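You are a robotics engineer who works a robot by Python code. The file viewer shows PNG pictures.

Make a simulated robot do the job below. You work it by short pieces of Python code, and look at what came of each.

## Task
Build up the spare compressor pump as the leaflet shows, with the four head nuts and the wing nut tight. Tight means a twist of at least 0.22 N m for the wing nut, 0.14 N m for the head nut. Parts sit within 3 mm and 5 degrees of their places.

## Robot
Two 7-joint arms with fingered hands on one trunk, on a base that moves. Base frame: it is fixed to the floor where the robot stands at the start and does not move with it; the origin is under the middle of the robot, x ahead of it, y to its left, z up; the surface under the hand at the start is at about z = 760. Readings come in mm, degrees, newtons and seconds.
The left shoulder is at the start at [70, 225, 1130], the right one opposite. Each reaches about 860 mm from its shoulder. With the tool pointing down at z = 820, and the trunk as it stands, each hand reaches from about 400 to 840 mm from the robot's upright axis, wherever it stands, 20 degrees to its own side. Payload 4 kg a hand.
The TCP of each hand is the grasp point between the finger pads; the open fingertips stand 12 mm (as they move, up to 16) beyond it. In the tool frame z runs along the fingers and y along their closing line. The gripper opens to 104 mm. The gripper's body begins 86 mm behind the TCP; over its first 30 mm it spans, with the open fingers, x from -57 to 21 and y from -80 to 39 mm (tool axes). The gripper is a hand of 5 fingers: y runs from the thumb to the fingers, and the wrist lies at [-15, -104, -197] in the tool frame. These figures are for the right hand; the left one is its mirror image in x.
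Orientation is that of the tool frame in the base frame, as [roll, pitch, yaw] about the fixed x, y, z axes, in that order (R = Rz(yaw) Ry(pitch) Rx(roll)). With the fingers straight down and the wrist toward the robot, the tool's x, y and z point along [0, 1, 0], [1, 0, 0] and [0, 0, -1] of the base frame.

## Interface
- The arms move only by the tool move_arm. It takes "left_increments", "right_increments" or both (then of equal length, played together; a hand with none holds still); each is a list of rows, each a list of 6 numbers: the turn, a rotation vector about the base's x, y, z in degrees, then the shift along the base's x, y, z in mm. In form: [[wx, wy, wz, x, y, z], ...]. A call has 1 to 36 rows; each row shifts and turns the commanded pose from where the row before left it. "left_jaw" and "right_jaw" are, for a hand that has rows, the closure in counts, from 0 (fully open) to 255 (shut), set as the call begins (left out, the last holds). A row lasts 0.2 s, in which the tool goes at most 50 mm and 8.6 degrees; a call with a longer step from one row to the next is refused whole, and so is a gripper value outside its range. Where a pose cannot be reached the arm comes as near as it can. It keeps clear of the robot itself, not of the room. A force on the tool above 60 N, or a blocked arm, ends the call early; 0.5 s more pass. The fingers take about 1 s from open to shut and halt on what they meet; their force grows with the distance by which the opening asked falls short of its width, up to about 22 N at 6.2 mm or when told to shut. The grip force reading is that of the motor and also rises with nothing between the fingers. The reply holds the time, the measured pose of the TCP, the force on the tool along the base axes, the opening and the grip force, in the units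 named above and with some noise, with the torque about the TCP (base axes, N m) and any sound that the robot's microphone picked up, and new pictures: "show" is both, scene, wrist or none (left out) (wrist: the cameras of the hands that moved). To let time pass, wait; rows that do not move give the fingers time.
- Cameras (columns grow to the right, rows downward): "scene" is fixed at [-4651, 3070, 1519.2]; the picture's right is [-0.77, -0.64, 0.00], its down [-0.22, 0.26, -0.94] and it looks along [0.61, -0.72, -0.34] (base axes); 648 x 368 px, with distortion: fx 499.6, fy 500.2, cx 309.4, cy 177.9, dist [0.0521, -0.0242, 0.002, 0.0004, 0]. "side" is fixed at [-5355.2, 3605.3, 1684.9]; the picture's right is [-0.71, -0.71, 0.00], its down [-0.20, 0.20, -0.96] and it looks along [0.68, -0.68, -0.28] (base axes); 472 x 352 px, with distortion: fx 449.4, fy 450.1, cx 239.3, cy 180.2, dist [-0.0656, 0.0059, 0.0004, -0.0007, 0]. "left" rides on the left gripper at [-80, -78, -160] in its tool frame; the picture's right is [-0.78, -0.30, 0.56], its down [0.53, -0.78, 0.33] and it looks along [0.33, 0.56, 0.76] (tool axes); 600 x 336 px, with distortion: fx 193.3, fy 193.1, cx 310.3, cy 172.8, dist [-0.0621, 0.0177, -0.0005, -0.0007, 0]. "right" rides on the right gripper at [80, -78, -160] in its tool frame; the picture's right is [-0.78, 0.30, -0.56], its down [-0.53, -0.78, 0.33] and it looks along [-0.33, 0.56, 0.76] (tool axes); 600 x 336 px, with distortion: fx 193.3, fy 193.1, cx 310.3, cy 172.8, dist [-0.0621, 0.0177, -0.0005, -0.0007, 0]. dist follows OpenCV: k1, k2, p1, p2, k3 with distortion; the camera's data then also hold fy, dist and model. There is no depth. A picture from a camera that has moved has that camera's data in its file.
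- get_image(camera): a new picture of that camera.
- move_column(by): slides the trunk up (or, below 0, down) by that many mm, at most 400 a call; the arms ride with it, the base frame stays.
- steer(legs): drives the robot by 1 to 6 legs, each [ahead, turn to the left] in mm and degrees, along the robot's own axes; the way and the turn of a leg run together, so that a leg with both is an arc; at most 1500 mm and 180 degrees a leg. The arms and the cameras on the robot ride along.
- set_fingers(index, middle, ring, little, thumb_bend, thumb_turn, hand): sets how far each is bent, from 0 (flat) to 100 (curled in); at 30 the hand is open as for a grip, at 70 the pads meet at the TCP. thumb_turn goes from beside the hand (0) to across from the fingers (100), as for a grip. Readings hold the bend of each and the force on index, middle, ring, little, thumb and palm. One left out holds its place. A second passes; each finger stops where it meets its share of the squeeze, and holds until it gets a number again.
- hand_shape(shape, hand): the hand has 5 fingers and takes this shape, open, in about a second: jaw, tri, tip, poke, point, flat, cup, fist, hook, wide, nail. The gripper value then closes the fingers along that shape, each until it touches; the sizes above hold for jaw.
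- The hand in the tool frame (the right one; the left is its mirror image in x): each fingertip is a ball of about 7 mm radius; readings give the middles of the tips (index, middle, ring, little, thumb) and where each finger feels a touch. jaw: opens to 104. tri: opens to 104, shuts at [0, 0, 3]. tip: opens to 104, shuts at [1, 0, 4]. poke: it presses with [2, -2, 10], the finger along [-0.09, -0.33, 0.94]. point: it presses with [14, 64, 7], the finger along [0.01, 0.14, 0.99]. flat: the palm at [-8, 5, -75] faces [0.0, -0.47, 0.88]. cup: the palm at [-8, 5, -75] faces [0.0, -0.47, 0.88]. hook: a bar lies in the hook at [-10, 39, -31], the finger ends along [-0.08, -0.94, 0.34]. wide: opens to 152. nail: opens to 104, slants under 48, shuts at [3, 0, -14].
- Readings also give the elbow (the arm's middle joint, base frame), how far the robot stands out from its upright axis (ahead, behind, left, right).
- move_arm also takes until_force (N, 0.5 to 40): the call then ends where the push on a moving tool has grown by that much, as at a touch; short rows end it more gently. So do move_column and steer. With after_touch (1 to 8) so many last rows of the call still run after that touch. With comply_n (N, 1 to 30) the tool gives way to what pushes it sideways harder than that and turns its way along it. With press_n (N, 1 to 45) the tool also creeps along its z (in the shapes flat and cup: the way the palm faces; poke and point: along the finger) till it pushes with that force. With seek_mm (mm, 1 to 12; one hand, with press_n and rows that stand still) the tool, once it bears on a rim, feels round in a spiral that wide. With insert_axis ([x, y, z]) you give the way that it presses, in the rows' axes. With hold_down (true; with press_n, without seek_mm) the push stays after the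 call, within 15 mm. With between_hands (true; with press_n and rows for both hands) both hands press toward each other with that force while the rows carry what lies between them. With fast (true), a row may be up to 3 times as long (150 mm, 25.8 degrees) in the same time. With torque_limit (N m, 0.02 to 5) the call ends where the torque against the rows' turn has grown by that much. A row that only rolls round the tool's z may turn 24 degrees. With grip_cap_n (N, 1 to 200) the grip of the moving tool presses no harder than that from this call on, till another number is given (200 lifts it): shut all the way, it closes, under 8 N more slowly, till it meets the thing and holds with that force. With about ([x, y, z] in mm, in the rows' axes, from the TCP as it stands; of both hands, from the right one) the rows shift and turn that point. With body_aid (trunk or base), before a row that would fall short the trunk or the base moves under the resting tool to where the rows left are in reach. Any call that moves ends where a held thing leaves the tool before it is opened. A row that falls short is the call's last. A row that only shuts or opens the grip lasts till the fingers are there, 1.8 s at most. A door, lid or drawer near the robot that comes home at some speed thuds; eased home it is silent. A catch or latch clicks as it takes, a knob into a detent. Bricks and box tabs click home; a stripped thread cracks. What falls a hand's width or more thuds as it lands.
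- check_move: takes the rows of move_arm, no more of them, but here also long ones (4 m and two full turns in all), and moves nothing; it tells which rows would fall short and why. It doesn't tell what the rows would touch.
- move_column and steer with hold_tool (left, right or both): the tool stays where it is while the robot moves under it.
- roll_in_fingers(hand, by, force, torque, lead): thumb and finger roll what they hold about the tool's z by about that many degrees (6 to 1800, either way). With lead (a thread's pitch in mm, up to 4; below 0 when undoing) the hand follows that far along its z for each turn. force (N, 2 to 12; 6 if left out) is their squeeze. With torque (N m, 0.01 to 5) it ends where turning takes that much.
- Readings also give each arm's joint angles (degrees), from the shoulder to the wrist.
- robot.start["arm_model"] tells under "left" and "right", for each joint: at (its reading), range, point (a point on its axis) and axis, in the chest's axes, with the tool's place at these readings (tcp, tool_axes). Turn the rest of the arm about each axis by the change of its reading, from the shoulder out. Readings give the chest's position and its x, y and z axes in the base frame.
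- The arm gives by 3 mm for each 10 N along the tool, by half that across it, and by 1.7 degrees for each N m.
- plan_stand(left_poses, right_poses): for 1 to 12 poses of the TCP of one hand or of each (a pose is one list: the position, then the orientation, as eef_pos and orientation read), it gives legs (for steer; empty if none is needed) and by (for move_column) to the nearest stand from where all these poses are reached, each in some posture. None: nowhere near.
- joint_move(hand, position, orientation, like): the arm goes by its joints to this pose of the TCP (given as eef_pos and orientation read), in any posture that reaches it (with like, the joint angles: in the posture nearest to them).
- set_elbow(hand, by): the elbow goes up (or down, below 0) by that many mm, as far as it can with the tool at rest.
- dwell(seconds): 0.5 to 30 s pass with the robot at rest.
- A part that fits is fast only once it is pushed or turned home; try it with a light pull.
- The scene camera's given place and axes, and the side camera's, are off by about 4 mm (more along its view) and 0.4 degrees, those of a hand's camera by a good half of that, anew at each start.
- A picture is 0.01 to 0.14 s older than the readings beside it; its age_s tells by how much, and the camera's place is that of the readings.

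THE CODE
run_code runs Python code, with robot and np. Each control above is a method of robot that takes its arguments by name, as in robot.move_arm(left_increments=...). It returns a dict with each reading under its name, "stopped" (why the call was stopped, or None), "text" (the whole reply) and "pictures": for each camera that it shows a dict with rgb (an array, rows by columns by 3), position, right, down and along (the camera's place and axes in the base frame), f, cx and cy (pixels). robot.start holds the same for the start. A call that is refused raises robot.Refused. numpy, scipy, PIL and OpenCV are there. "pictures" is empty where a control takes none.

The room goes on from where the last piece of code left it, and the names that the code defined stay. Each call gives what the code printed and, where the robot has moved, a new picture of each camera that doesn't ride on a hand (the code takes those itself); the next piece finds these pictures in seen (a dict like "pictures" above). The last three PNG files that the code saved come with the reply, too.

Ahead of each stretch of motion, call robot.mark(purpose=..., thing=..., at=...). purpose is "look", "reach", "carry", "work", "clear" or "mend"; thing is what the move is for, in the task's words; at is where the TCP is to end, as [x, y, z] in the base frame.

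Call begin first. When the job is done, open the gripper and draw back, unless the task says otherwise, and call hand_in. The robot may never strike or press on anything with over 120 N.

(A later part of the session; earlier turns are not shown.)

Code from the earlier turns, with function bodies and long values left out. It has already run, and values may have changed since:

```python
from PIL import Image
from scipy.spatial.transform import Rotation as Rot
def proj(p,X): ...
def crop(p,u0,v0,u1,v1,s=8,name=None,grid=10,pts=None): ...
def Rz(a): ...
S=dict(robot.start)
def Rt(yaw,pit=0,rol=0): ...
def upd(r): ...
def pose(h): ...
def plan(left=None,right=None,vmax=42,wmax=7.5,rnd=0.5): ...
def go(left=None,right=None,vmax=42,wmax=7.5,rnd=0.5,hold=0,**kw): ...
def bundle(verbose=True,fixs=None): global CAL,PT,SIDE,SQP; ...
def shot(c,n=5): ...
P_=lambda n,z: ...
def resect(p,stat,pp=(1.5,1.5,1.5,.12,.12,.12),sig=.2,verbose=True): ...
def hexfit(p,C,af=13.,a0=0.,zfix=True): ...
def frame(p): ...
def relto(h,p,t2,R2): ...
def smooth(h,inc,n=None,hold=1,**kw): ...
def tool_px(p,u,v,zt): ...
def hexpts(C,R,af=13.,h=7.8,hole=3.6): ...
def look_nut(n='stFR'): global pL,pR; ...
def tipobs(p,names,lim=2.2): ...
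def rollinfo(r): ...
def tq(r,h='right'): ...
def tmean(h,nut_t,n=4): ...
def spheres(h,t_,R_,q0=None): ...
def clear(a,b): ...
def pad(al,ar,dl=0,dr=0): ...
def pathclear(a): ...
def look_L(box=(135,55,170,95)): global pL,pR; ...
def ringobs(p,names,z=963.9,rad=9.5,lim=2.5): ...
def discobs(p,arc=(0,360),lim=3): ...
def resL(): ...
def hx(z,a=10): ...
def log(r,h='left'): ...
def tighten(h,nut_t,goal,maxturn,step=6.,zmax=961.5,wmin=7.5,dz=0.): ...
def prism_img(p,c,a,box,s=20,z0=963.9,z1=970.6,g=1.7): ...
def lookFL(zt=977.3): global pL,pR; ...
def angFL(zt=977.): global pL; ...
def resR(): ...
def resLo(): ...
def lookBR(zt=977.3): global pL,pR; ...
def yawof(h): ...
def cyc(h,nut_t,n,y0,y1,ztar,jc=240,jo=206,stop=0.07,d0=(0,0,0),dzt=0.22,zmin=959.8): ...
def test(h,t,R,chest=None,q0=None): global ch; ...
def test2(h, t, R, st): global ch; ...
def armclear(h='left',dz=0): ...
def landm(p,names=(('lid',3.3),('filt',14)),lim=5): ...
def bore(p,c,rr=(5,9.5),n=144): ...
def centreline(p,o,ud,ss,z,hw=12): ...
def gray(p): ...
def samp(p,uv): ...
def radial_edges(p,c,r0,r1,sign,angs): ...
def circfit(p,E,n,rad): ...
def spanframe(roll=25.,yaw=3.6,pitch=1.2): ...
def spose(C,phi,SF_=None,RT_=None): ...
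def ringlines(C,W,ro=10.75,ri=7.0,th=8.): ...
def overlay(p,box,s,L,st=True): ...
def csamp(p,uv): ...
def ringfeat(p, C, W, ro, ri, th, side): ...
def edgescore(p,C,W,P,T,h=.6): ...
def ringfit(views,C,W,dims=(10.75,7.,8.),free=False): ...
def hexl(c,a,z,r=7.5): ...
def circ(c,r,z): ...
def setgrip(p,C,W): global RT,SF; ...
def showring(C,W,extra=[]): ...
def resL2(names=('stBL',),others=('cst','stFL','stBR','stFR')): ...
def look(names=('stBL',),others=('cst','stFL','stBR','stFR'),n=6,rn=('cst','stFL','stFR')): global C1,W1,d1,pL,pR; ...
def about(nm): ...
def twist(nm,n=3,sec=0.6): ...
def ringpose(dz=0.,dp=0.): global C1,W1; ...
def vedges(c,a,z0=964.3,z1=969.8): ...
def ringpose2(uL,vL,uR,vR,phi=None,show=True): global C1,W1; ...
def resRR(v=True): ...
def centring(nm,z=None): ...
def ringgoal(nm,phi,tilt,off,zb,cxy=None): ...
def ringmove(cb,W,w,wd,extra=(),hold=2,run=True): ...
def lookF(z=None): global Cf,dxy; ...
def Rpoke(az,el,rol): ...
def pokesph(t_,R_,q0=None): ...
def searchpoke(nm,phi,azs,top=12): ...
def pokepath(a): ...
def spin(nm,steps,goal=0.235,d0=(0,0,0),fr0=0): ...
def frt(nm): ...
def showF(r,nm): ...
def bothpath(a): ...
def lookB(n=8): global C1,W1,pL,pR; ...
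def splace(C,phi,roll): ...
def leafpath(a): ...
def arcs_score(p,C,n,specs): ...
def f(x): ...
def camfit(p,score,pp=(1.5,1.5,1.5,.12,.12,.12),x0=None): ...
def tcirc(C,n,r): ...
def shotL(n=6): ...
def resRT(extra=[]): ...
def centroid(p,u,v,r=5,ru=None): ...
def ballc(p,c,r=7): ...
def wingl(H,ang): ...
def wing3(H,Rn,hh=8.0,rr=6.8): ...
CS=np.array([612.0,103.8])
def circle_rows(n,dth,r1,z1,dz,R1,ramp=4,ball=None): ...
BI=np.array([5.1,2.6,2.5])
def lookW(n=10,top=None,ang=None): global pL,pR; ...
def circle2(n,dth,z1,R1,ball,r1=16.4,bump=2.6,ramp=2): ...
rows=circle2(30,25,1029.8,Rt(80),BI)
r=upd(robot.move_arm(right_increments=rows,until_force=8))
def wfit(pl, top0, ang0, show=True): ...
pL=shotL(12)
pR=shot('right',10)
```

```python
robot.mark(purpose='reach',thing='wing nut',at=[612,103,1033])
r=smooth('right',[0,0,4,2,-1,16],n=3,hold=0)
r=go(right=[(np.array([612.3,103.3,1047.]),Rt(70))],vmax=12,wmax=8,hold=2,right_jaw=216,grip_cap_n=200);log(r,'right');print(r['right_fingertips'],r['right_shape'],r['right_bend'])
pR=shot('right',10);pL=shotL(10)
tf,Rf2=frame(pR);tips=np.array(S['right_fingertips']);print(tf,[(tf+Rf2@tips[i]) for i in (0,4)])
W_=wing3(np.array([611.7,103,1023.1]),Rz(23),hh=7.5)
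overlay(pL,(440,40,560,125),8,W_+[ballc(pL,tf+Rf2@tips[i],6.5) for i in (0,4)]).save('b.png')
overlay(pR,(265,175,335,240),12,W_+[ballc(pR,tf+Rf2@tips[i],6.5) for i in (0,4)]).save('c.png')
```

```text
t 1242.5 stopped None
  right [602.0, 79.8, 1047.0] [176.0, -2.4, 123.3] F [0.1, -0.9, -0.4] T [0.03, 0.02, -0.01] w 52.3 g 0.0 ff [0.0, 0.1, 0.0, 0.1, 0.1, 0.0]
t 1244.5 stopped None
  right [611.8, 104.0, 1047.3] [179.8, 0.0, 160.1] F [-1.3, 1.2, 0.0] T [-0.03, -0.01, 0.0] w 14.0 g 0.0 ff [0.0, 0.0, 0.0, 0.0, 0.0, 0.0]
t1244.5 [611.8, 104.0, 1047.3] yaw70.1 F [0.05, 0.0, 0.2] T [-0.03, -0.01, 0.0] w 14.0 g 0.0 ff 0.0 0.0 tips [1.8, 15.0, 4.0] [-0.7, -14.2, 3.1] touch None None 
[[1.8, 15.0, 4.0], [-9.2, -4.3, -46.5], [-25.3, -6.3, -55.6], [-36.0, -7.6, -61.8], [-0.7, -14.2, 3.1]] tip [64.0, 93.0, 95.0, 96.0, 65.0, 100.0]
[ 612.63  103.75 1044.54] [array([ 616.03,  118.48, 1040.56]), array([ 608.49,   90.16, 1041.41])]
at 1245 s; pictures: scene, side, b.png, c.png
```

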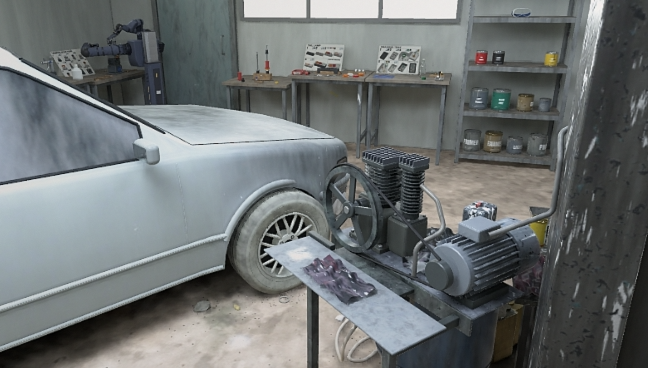

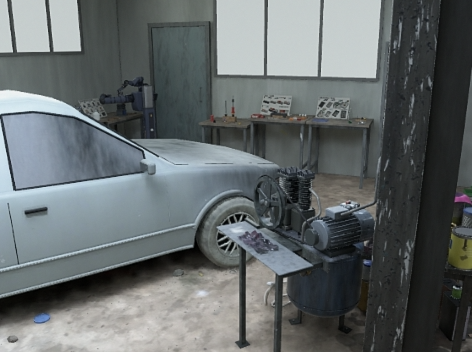

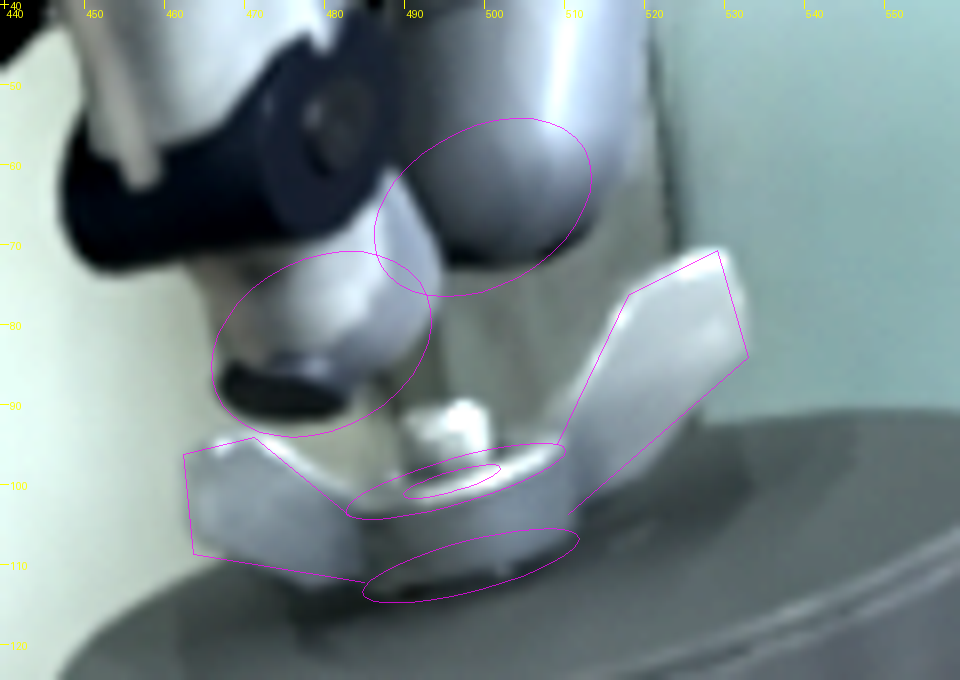

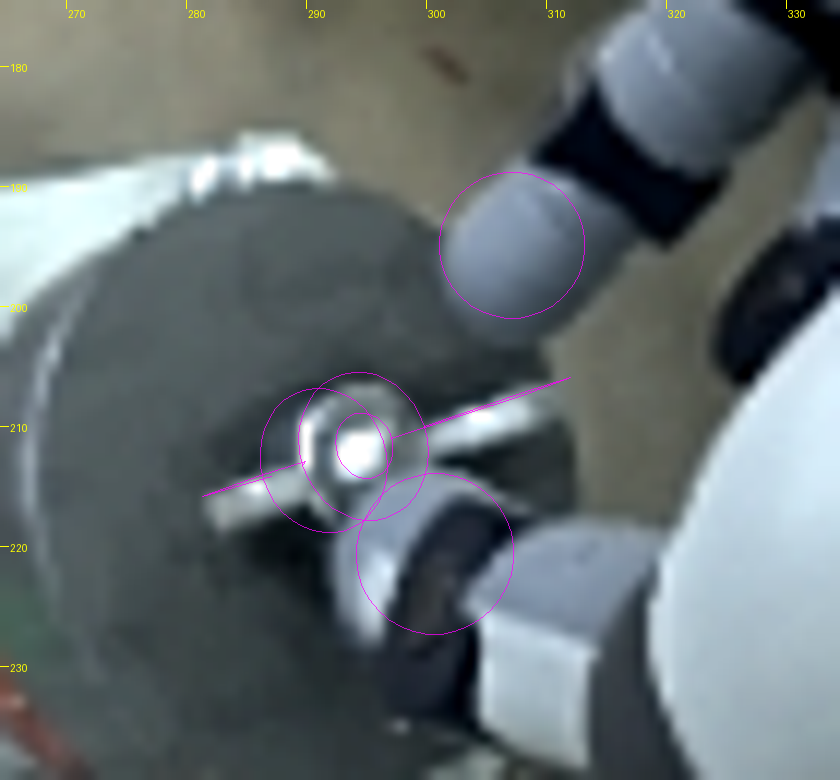

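```python
def twist(deg,step=17):
    n=int(np.ceil(abs(deg)/step))+1;w=np.ones(n);w[0]=w[-1]=.5;w*=deg/w.sum()
    return [[0,0,float(x),0,0,0] for x in w]
robot.mark(purpose='work',thing='wing nut',at=[612,103,1033])
rows=[[0,0,0,0,-.2,-3],[0,0,0,0,-.3,-6],[0,0,0,0,0,-4],[0,0,0,0,0,-1.3]]+twist(-122)
print(robot.check_move(right_increments=rows)['text'][:200])
r=upd(robot.move_arm(right_increments=rows+[[0]*6]*2,right_jaw=208,torque_limit=0.16));log(r,'right')
lookW()
```

```text
every row is in reach
right fingertips at the last pose, as now bent (base frame): [[622.0, 91.0, 1029.0], [603.0, 100.0, 1080.0], [588.0, 93.0, 1088.0], [579.0, 87.0, 1095.0], [603.0, 114.0, 1030.0]]
t1248.5 [612.4, 102.9, 1033.1] yaw-51.6 F [0.05, -0.35, 1.2] T [0.01, -0.02, 0.0] w 16.7 g 0.1 ff 0.0 0.1 tips [0.4, 17.0, 5.0] [-0.2, -18.6, 2.9] touch None None
at 1249 s; pictures: scene, side, b.png, c.png
```

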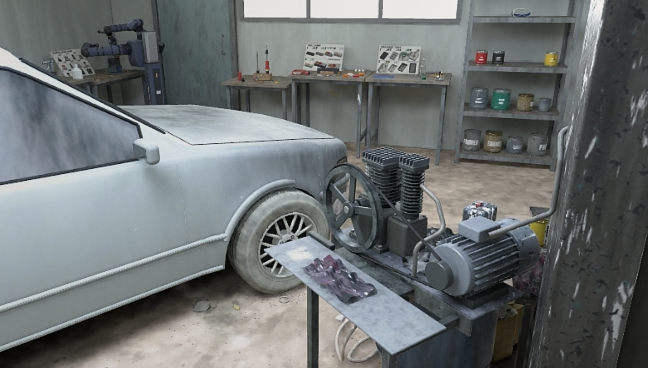

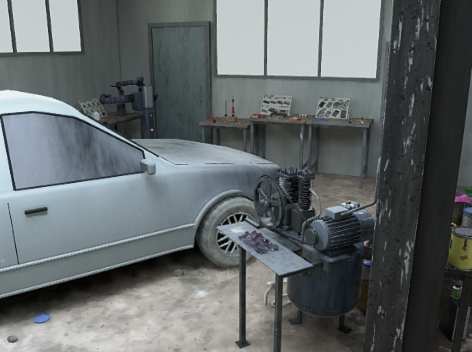

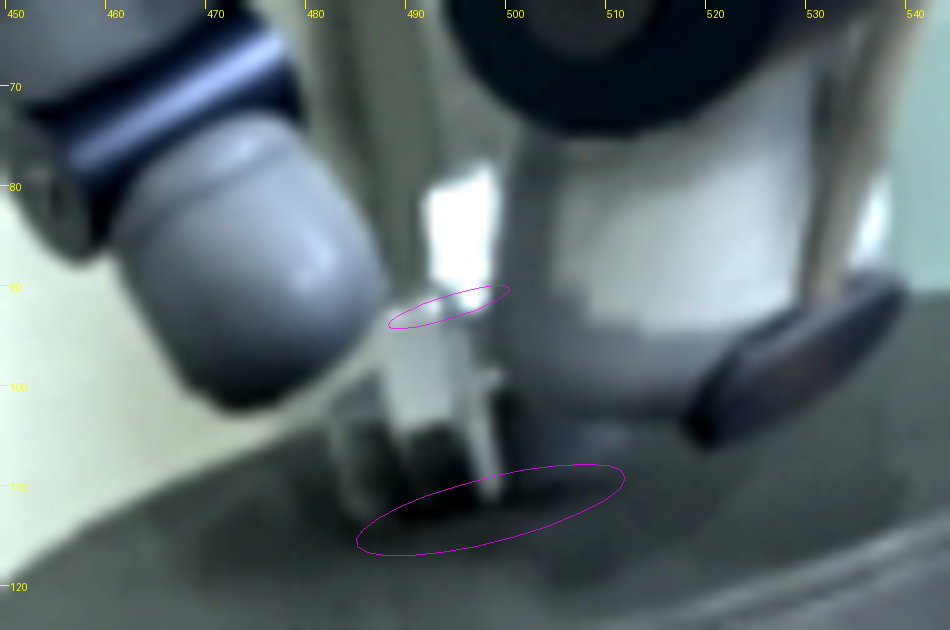

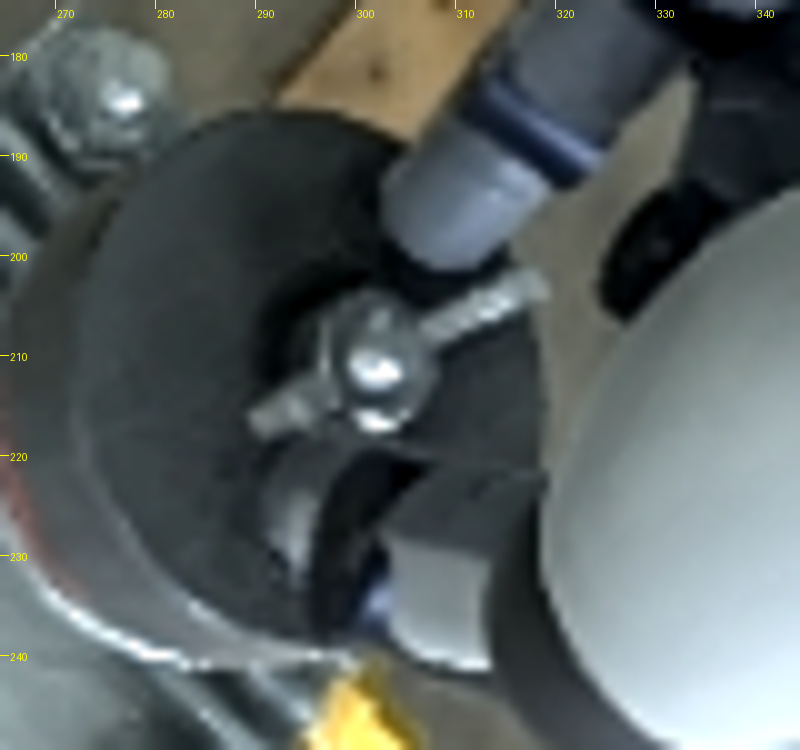

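```python
def stroke(yaw_start,yaw_end,dz=-.4,lim=0.16,up=13.5,shift=(0,0),**kw):
    y0=(yawof('right')+90)%360-90
    rows=[[0,0,2,0,0,up*.4],[0,0,3,0,0,up*.6]]+twist(yaw_start-y0-5,22)+[[0,0,0,shift[0],shift[1],(-up+dz)*.45],[0,0,0,0,0,(-up+dz)*.4],[0,0,0,0,0,(-up+dz)*.15]]
    if yaw_end is not None: rows+=twist(yaw_end-yaw_start,17)
    rows+=[[0]*6]*2
    c=robot.check_move(right_increments=rows)['text'];print(len(rows),c[:60])
    assert c.startswith('every')
    r=upd(robot.move_arm(right_increments=rows,torque_limit=lim,**kw));log(r,'right');return r
rows=twist(190,8)
print(min(x[0] for x in pathclear({'right_increments':rows,'left_increments':[[0]*6]*len(rows)})))
r=stroke(141,-52)
lookW()
```

```text
79
30 every row is in reach
right fingertips at the last pose, as 
t1254.8 [612.0, 101.7, 1033.1] yaw-52.2 F [-0.39, -0.46, 0.7] T [0.0, -0.01, 0.02] w 19.9 g 1.9 ff 0.5 1.2 tips [1.3, 16.9, 4.2] [-1.4, -18.1, 3.2] touch [-3.4, 14.4, 3.7] [4.5, -14.8, 3.5]
at 1255 s; pictures: scene, side, b.png, c.png
```

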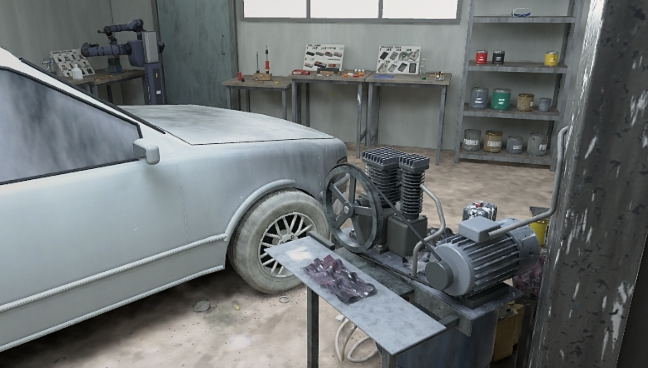

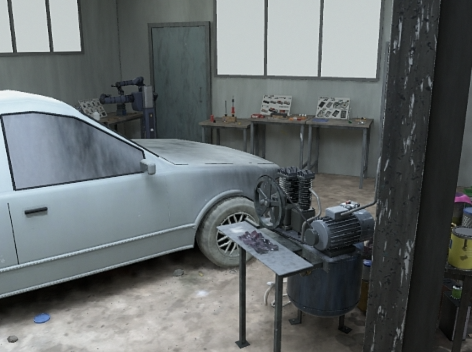

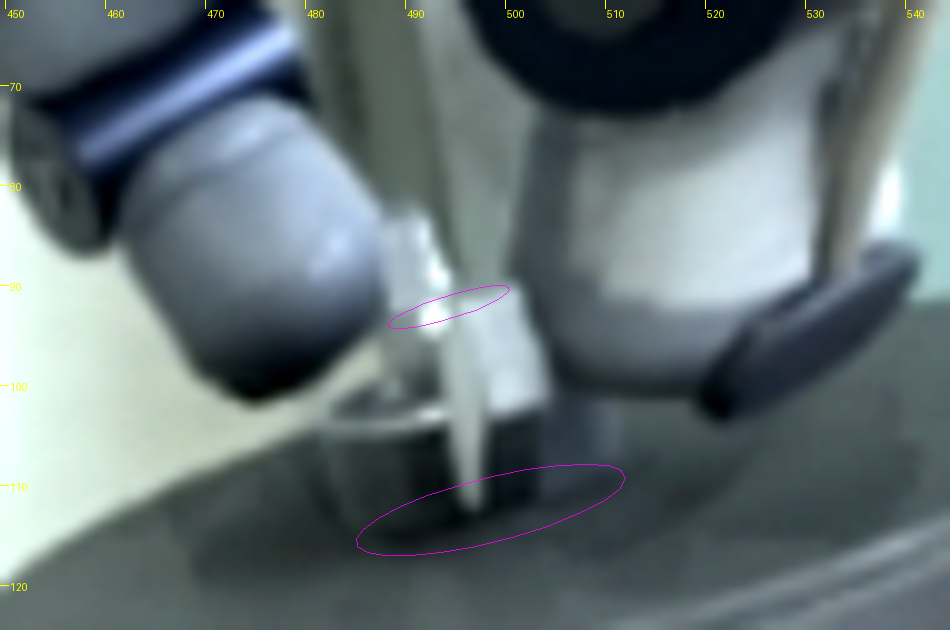

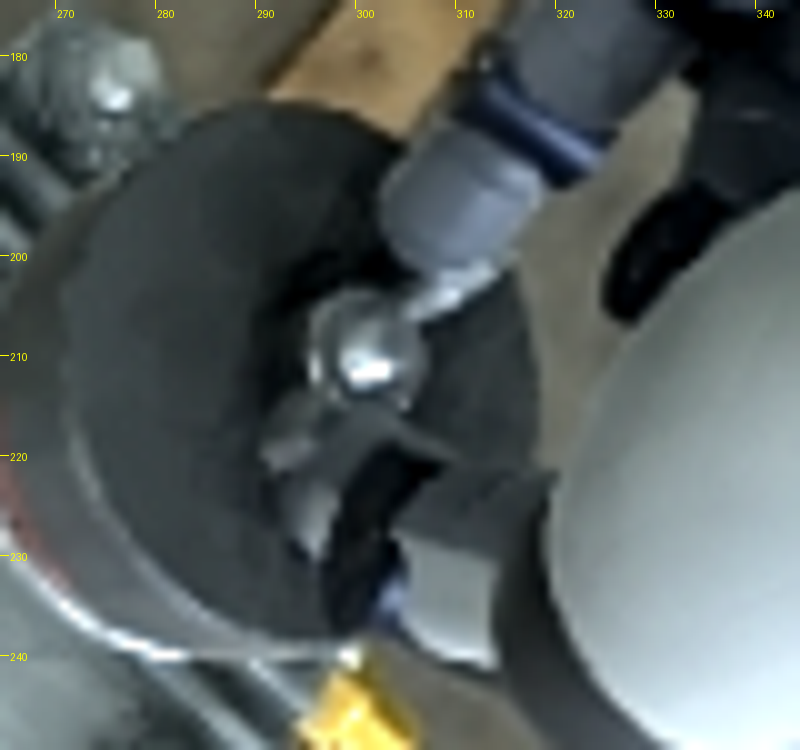

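```python
r=stroke(144,-52,dz=-3.2,shift=(0,0.5),right_jaw=214)
lookW()
```

```text
30 every row is in reach
right fingertips at the last pose, as 
t1255.9 [613.0, 104.5, 1045.9] yaw-46.0 F [0.3, 0.3, 0.9] T [-0.02, -0.02, 0.03] w 18.0 g 0.0 ff 0.0 0.0 tips [0.9, 14.9, 4.2] [0.2, -15.8, 3.8] touch None None stopped in row 4 (right hand): the held thing left the tool; the commanded pose is now the measured one
at 1256 s; pictures: scene, side, b.png, c.png
```

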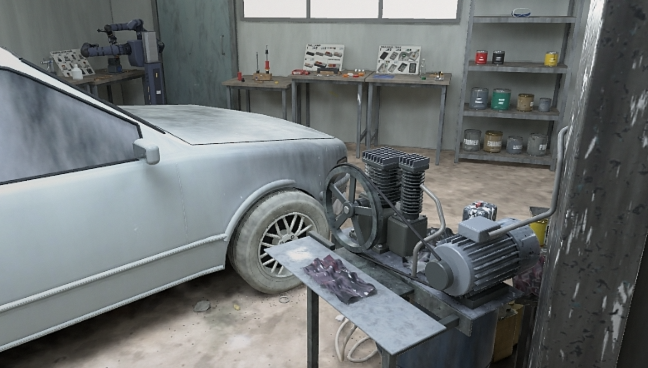

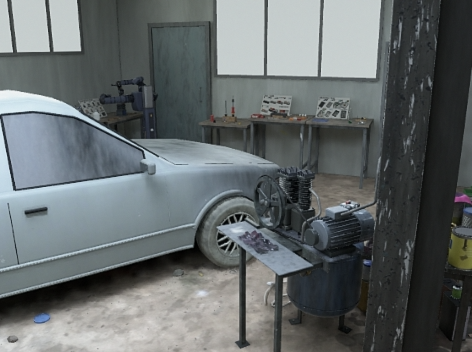

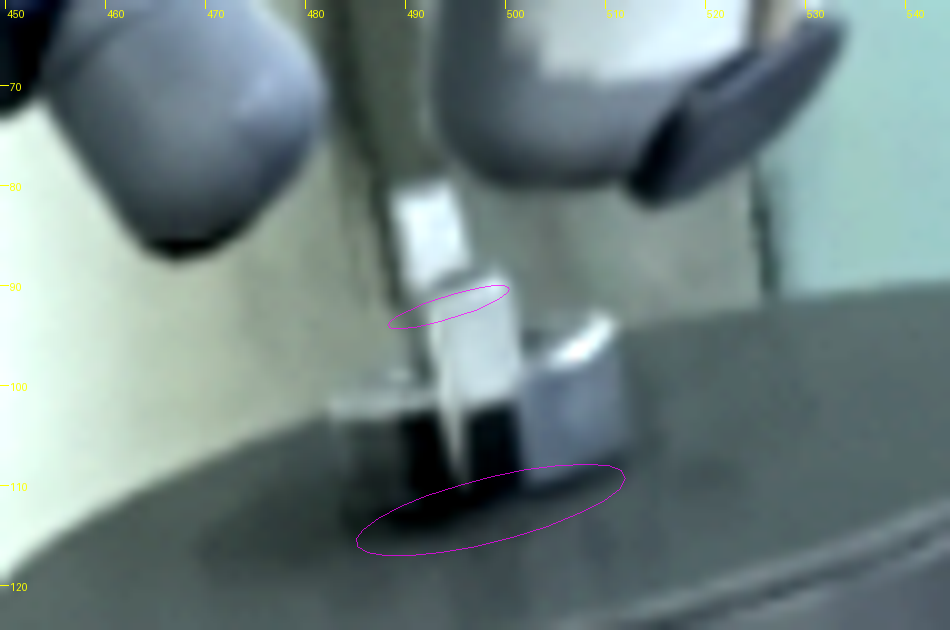

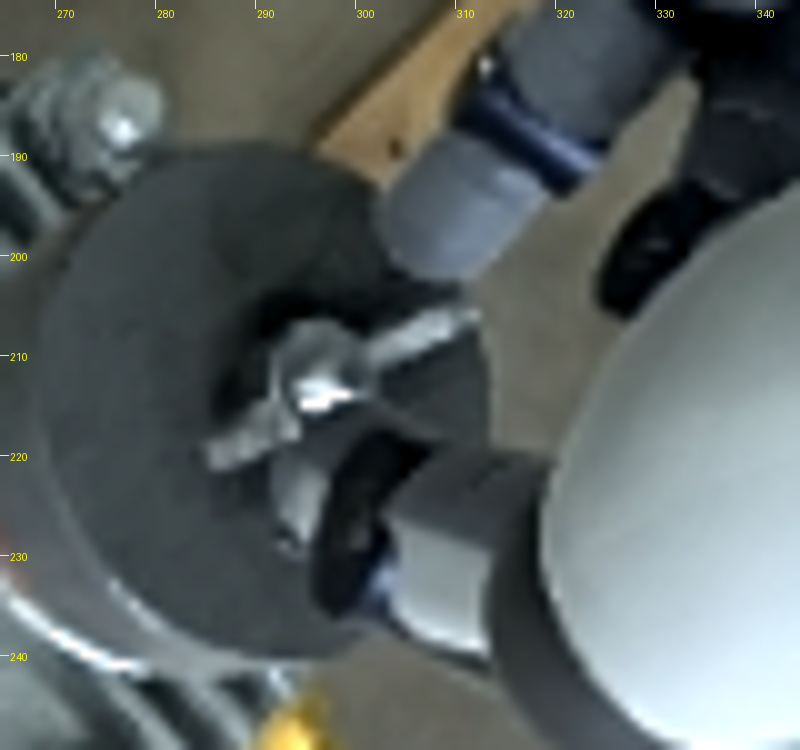

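```python
t_,R_=pose('right');y0=(yawof('right')+90)%360-90
d=np.array([612.2,103.0,1030.0])-t_;print(d)
rows=twist(142-y0,22)+[[0,0,0,d[0],d[1],d[2]*.45],[0,0,0,0,0,d[2]*.4],[0,0,0,0,0,d[2]*.15]]+twist(-194,16)+[[0]*6]*2
c=robot.check_move(right_increments=rows)['text'];print(len(rows),c[:60])
r=upd(robot.move_arm(right_increments=rows,torque_limit=0.16));log(r,'right');print(r['left_eef_pos'],r['left_orientation'])
lookW()
```

```text
[ -0.8  -1.5 -15.9]
29 every row is in reach
right fingertips at the last pose, as 
t1262.2 [612.0, 101.8, 1029.4] yaw-52.3 F [0.47, 1.18, -0.17] T [0.03, 0.0, 0.01] w 13.9 g 0.1 ff 1.4 0.9 tips [0.3, 15.7, 5.3] [0.2, -15.8, 3.8] touch [-4.1, 12.8, 5.0] [5.8, -13.5, 3.3] 
[746.5, 185.0, 984.9] [139.5, 11.2, 38.3]
at 1262 s; pictures: scene, side, b.png, c.png
```

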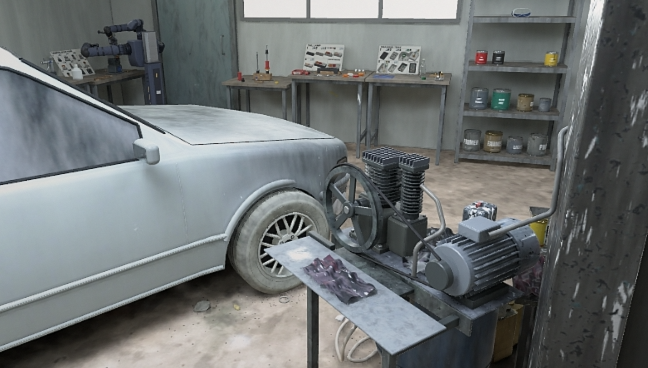

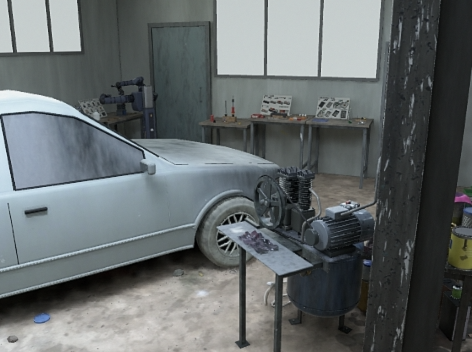

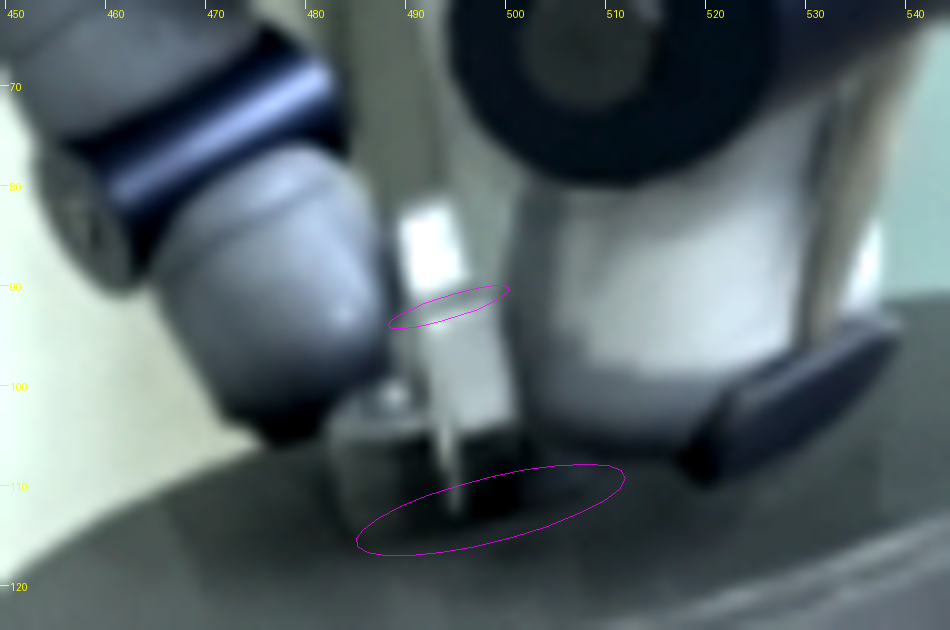

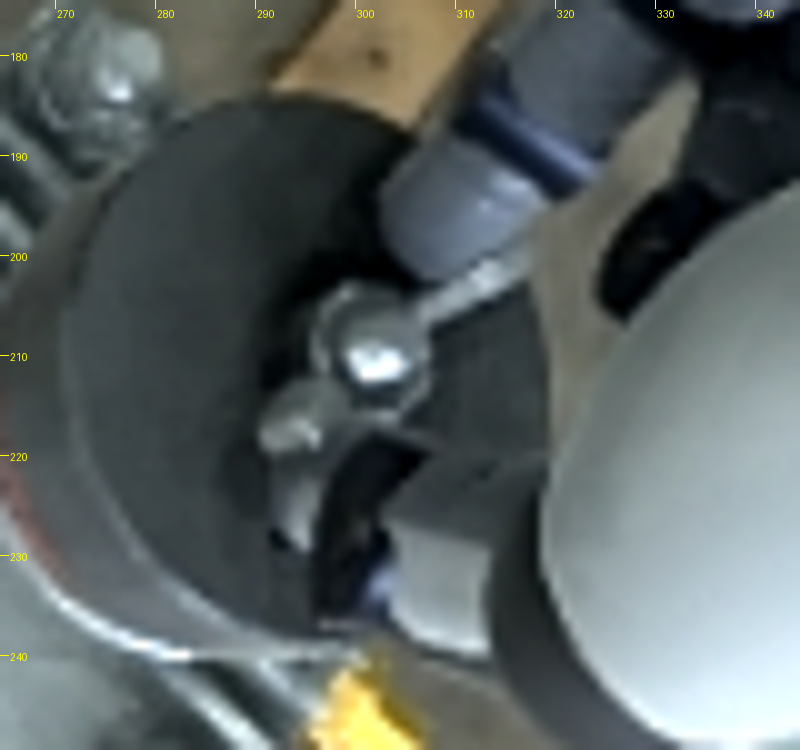

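```python
y0=(yawof('right')+90)%360-90;up=15.5
rows=[[0,0,3,0,0,up*.35],[0,0,3,0,0,up*.65]]+twist(142-y0-6,23)+[[0,0,0,0,.4,-up*.5],[0,0,0,0,0,-up*.38],[0,0,0,0,0,-up*.12]]
rows+=[[0,0,-w,0,0,0] for w in [7,13,14,13,12,11,10]+[8.5]*13]
print(len(rows),sum(x[2] for x in rows)+y0)
c=robot.check_move(right_increments=rows)['text'];print(c[:60])
r=upd(robot.move_arm(right_increments=rows,torque_limit=0.12));log(r,'right')
lookW()
```

```text
35 -48.49999999999998
every row is in reach
right fingertips at the last pose, as 
t1269.6 [611.9, 102.0, 1028.5] yaw-47.9 F [2.8, 3.5, -0.3] T [0.09, 0.01, 0.38] w 19.7 g 0.1 ff 15.0 10.3 tips [0.9, 16.5, 4.3] [-2.8, -18.5, 2.8] touch [-3.3, 15.1, 4.7] [2.0, -17.2, 0.4]
at 1270 s; pictures: scene, side, b.png, c.png
```

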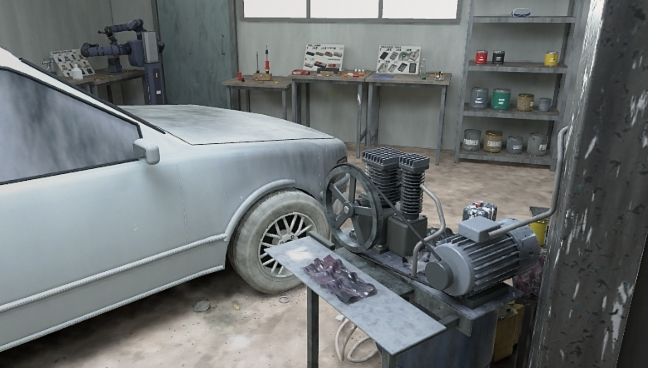

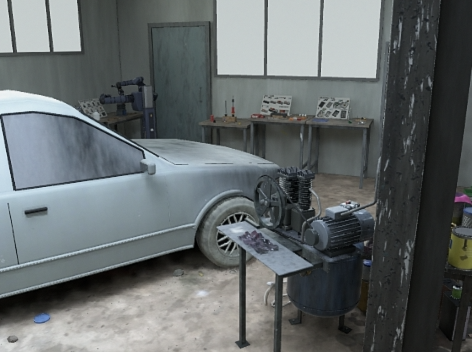

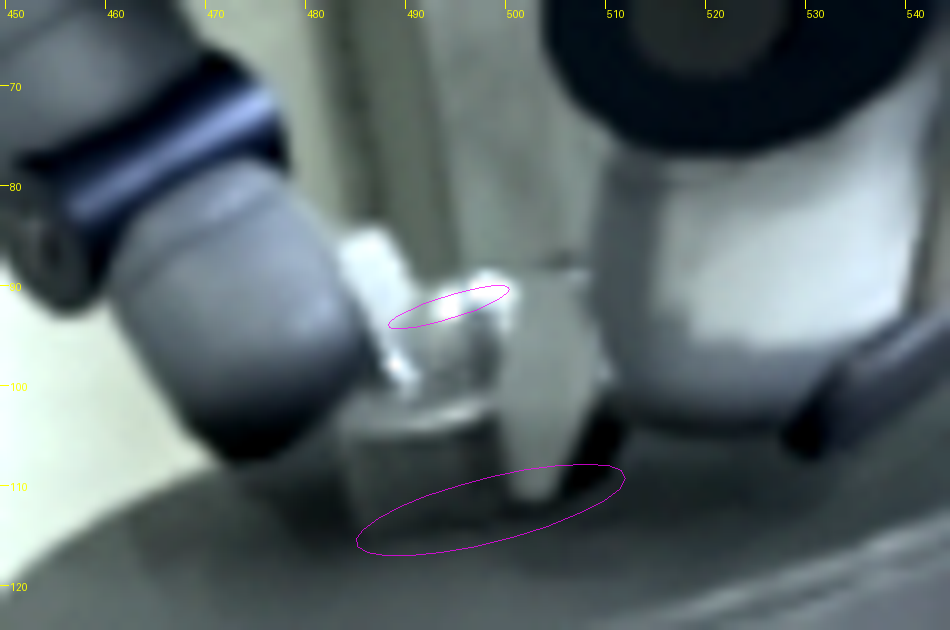

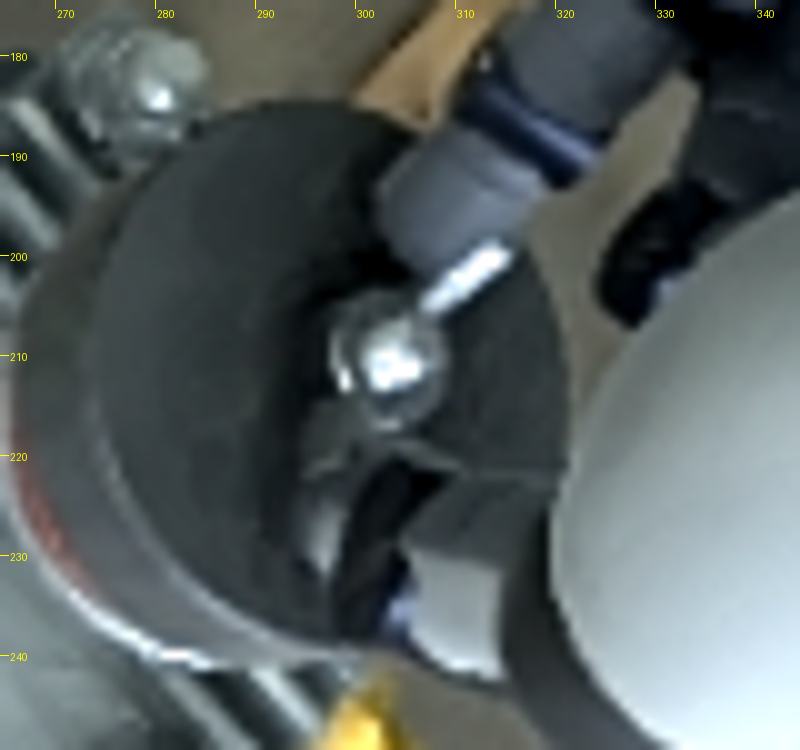

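```python
print([l for l in r['text'].split('\n') if 'sound' in l.lower() or 'crack' in l.lower()])
tn=tmean('right',[-1,-1,5],3);log(S,'right')
print([l for l in S['text'].split('\n') if 'sound' in l.lower() or 'crack' in l.lower()])
pLt=shotL(10)
```

```text
[]
torque on nut [0.454, 0.464, 0.474] mean 0.464 F [1.7, 3.2, 0.7]
t1271.2 [613.4, 102.6, 1029.5] yaw-47.6 F [0.63, 2.32, 0.38] T [-0.03, -0.05, 0.47] w 14.7 g 0.1 ff 16.0 14.5 tips [-1.2, 15.3, 4.7] [-1.2, -18.0, 2.9] touch [-3.5, 13.7, 4.6] [3.9, -16.4, 3.0] 
[]
at 1271 s; pictures: scene, side
```

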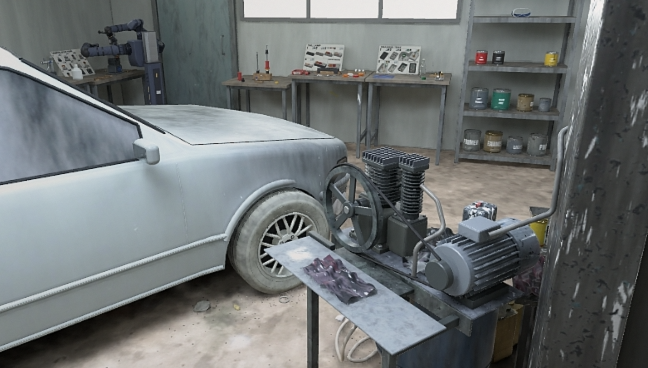

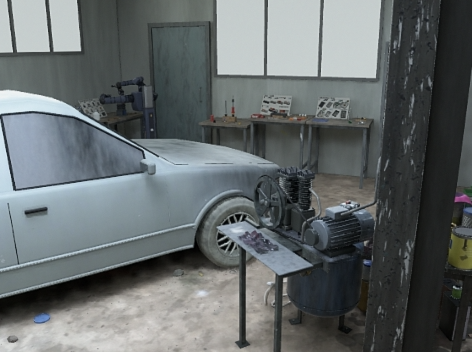

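```python
robot.mark(purpose='clear',thing='wing nut',at=[600,75,1085])
rows=[[0,0,6,0,0,0],[0,0,8,0,0,0],[0,0,6,0,0,3],[0,0,2,0,0,9],[0,0,2,0,0,14],[0,0,3,-2,-5,14],[0,0,3,-4,-10,10],[0,0,2,-4,-10,5],[0]*6]
r=upd(robot.move_arm(right_increments=rows));log(r,'right')
pR=shot('right',10);pL=shotL(12)
L=[circ([611.8,103,0],3,1028.3),circ([611.8,103,0],30,1014)]+wing3(np.array([611.7,103,1021.5]),Rz(110),hh=7.5)
overlay(pL,(440,62,580,160),7,L).save('b.png')
overlay(pL,(380,50,600,336),4,[circ(PT[k],4,977.4) for k in ['stFL','stFR','stBL','stBR']]).save('a.png')
overlay(pR,(190,150,370,310),5,[circ(PT[k],4,977.4) for k in ['stFL','stFR','stBL','stBR']]+L[:2]).save('c.png')
```

```text
t1273.4 [600.2, 76.6, 1084.0] yaw-16.5 F [0.1, 0.3, -0.1] T [-0.03, -0.02, -0.02] w 18.5 g 0.0 ff 0.0 0.1 tips [0.5, 14.5, 2.8] [0.2, -16.4, 2.6] touch None None
at 1273 s; pictures: scene, side, b.png, a.png, c.png
```

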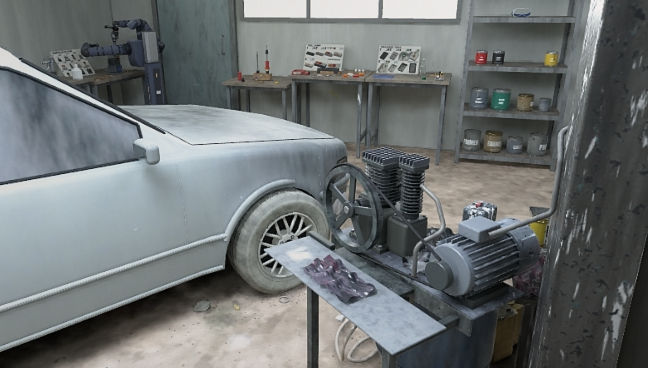

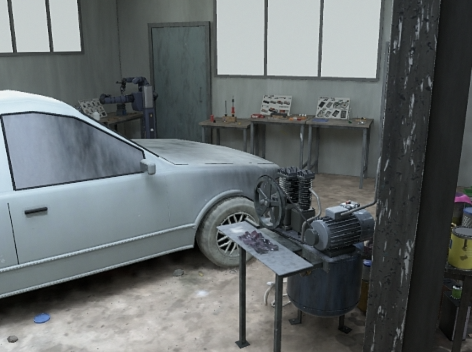

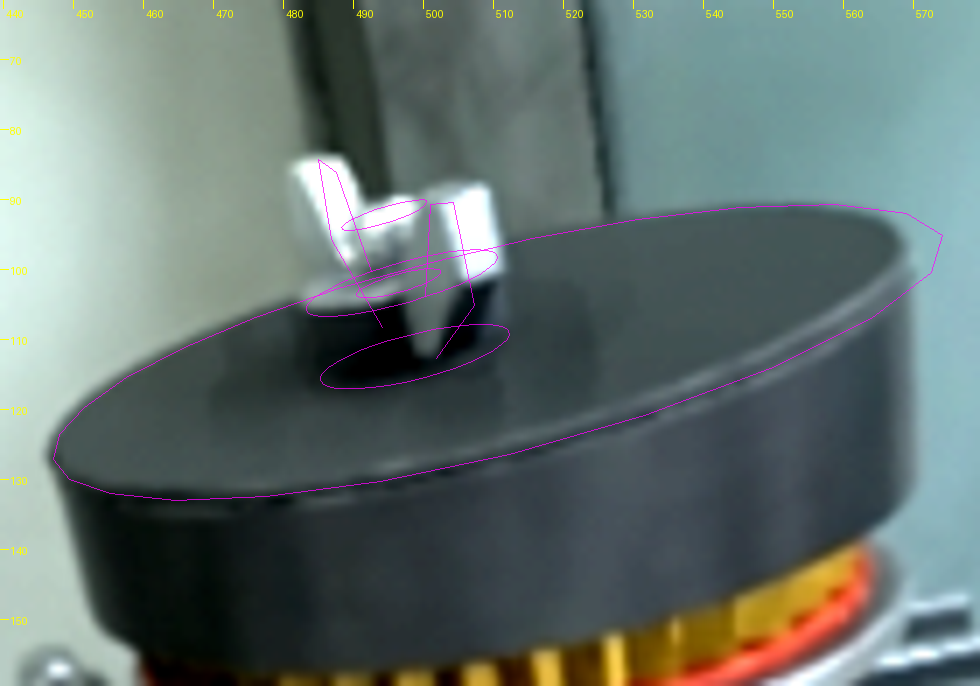

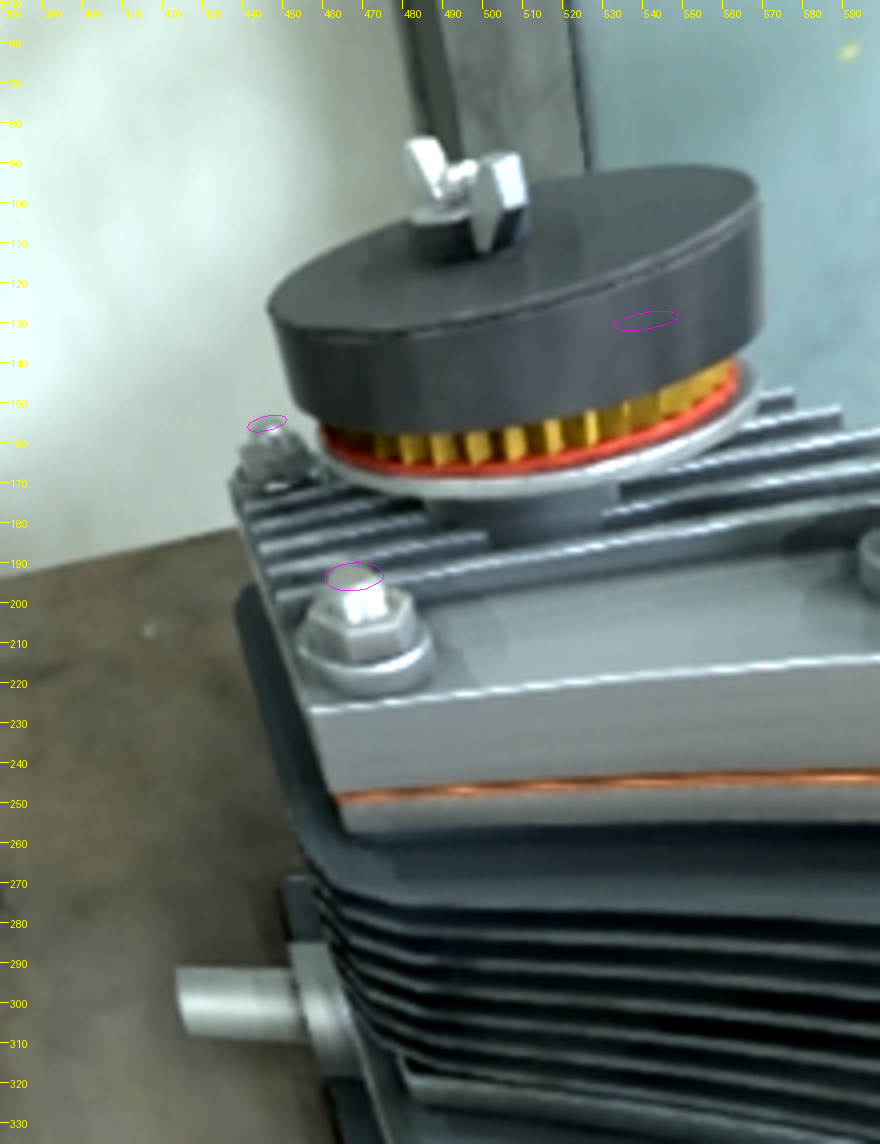

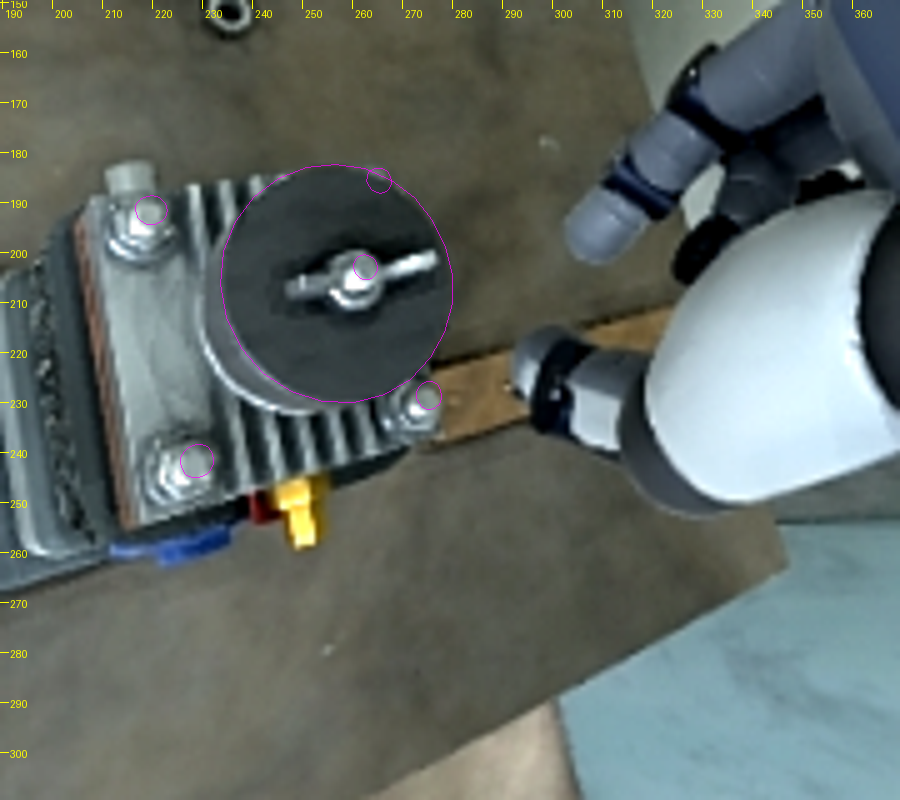

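```python
pL=shotL(20)
im=crop(pL,470,78,525,125,18).point(lambda v:int(255*min(1,(v/170))**0.6));im.save('a.png')
Wl=[(np.array([700,270,1060.]),Rt(-30,25,-8)),(np.array([580,350,1080.]),Rt(-10,10,0))]
Wr=[(np.array([575,-20,1105.]),Rt(-8)),(np.array([530,-200,1085.]),Rt(0,10))]
a=plan(left=Wl,right=Wr,vmax=35,wmax=6)
print(len(a['left_increments']),robot.check_move(**a)['text'][:500])
print(pathclear(a))
try: print(leafpath(a))
except Exception as e: print(e)
Image.fromarray(np.asarray(pL['rgb']).astype(np.uint8)).resize((1200,672)).save('b.png')
Image.fromarray(np.asarray(pR['rgb']).astype(np.uint8)).resize((1200,672)).save('c.png')
```

```text
11 every row is in reach
left fingertips at the last pose, as now bent (base frame): [[598.0, 345.0, 1098.0], [571.0, 361.0, 1127.0], [569.0, 378.0, 1135.0], [568.0, 389.0, 1141.0], [556.0, 353.0, 1092.0]]
right fingertips at the last pose, as now bent (base frame): [[547.0, -198.0, 1084.0], [520.0, -209.0, 1131.0], [515.0, -224.0, 1139.0], [513.0, -236.0, 1144.0], [516.0, -199.0, 1079.0]]
[(147, 81, 61), (151, 92, 74), (165, 108, 97), (185, 128, 120), (209, 145, 140), (234, 153, 161), (262, 161, 184), (292, 172, 208), (323, 185, 234), (346, 195, 253), (355, 200, 260)]
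[93, 98, 106, 117, 131, 147, 164, 178, 193, 202, 206]
at 1273 s; pictures: scene, side, a.png, b.png, c.png
```

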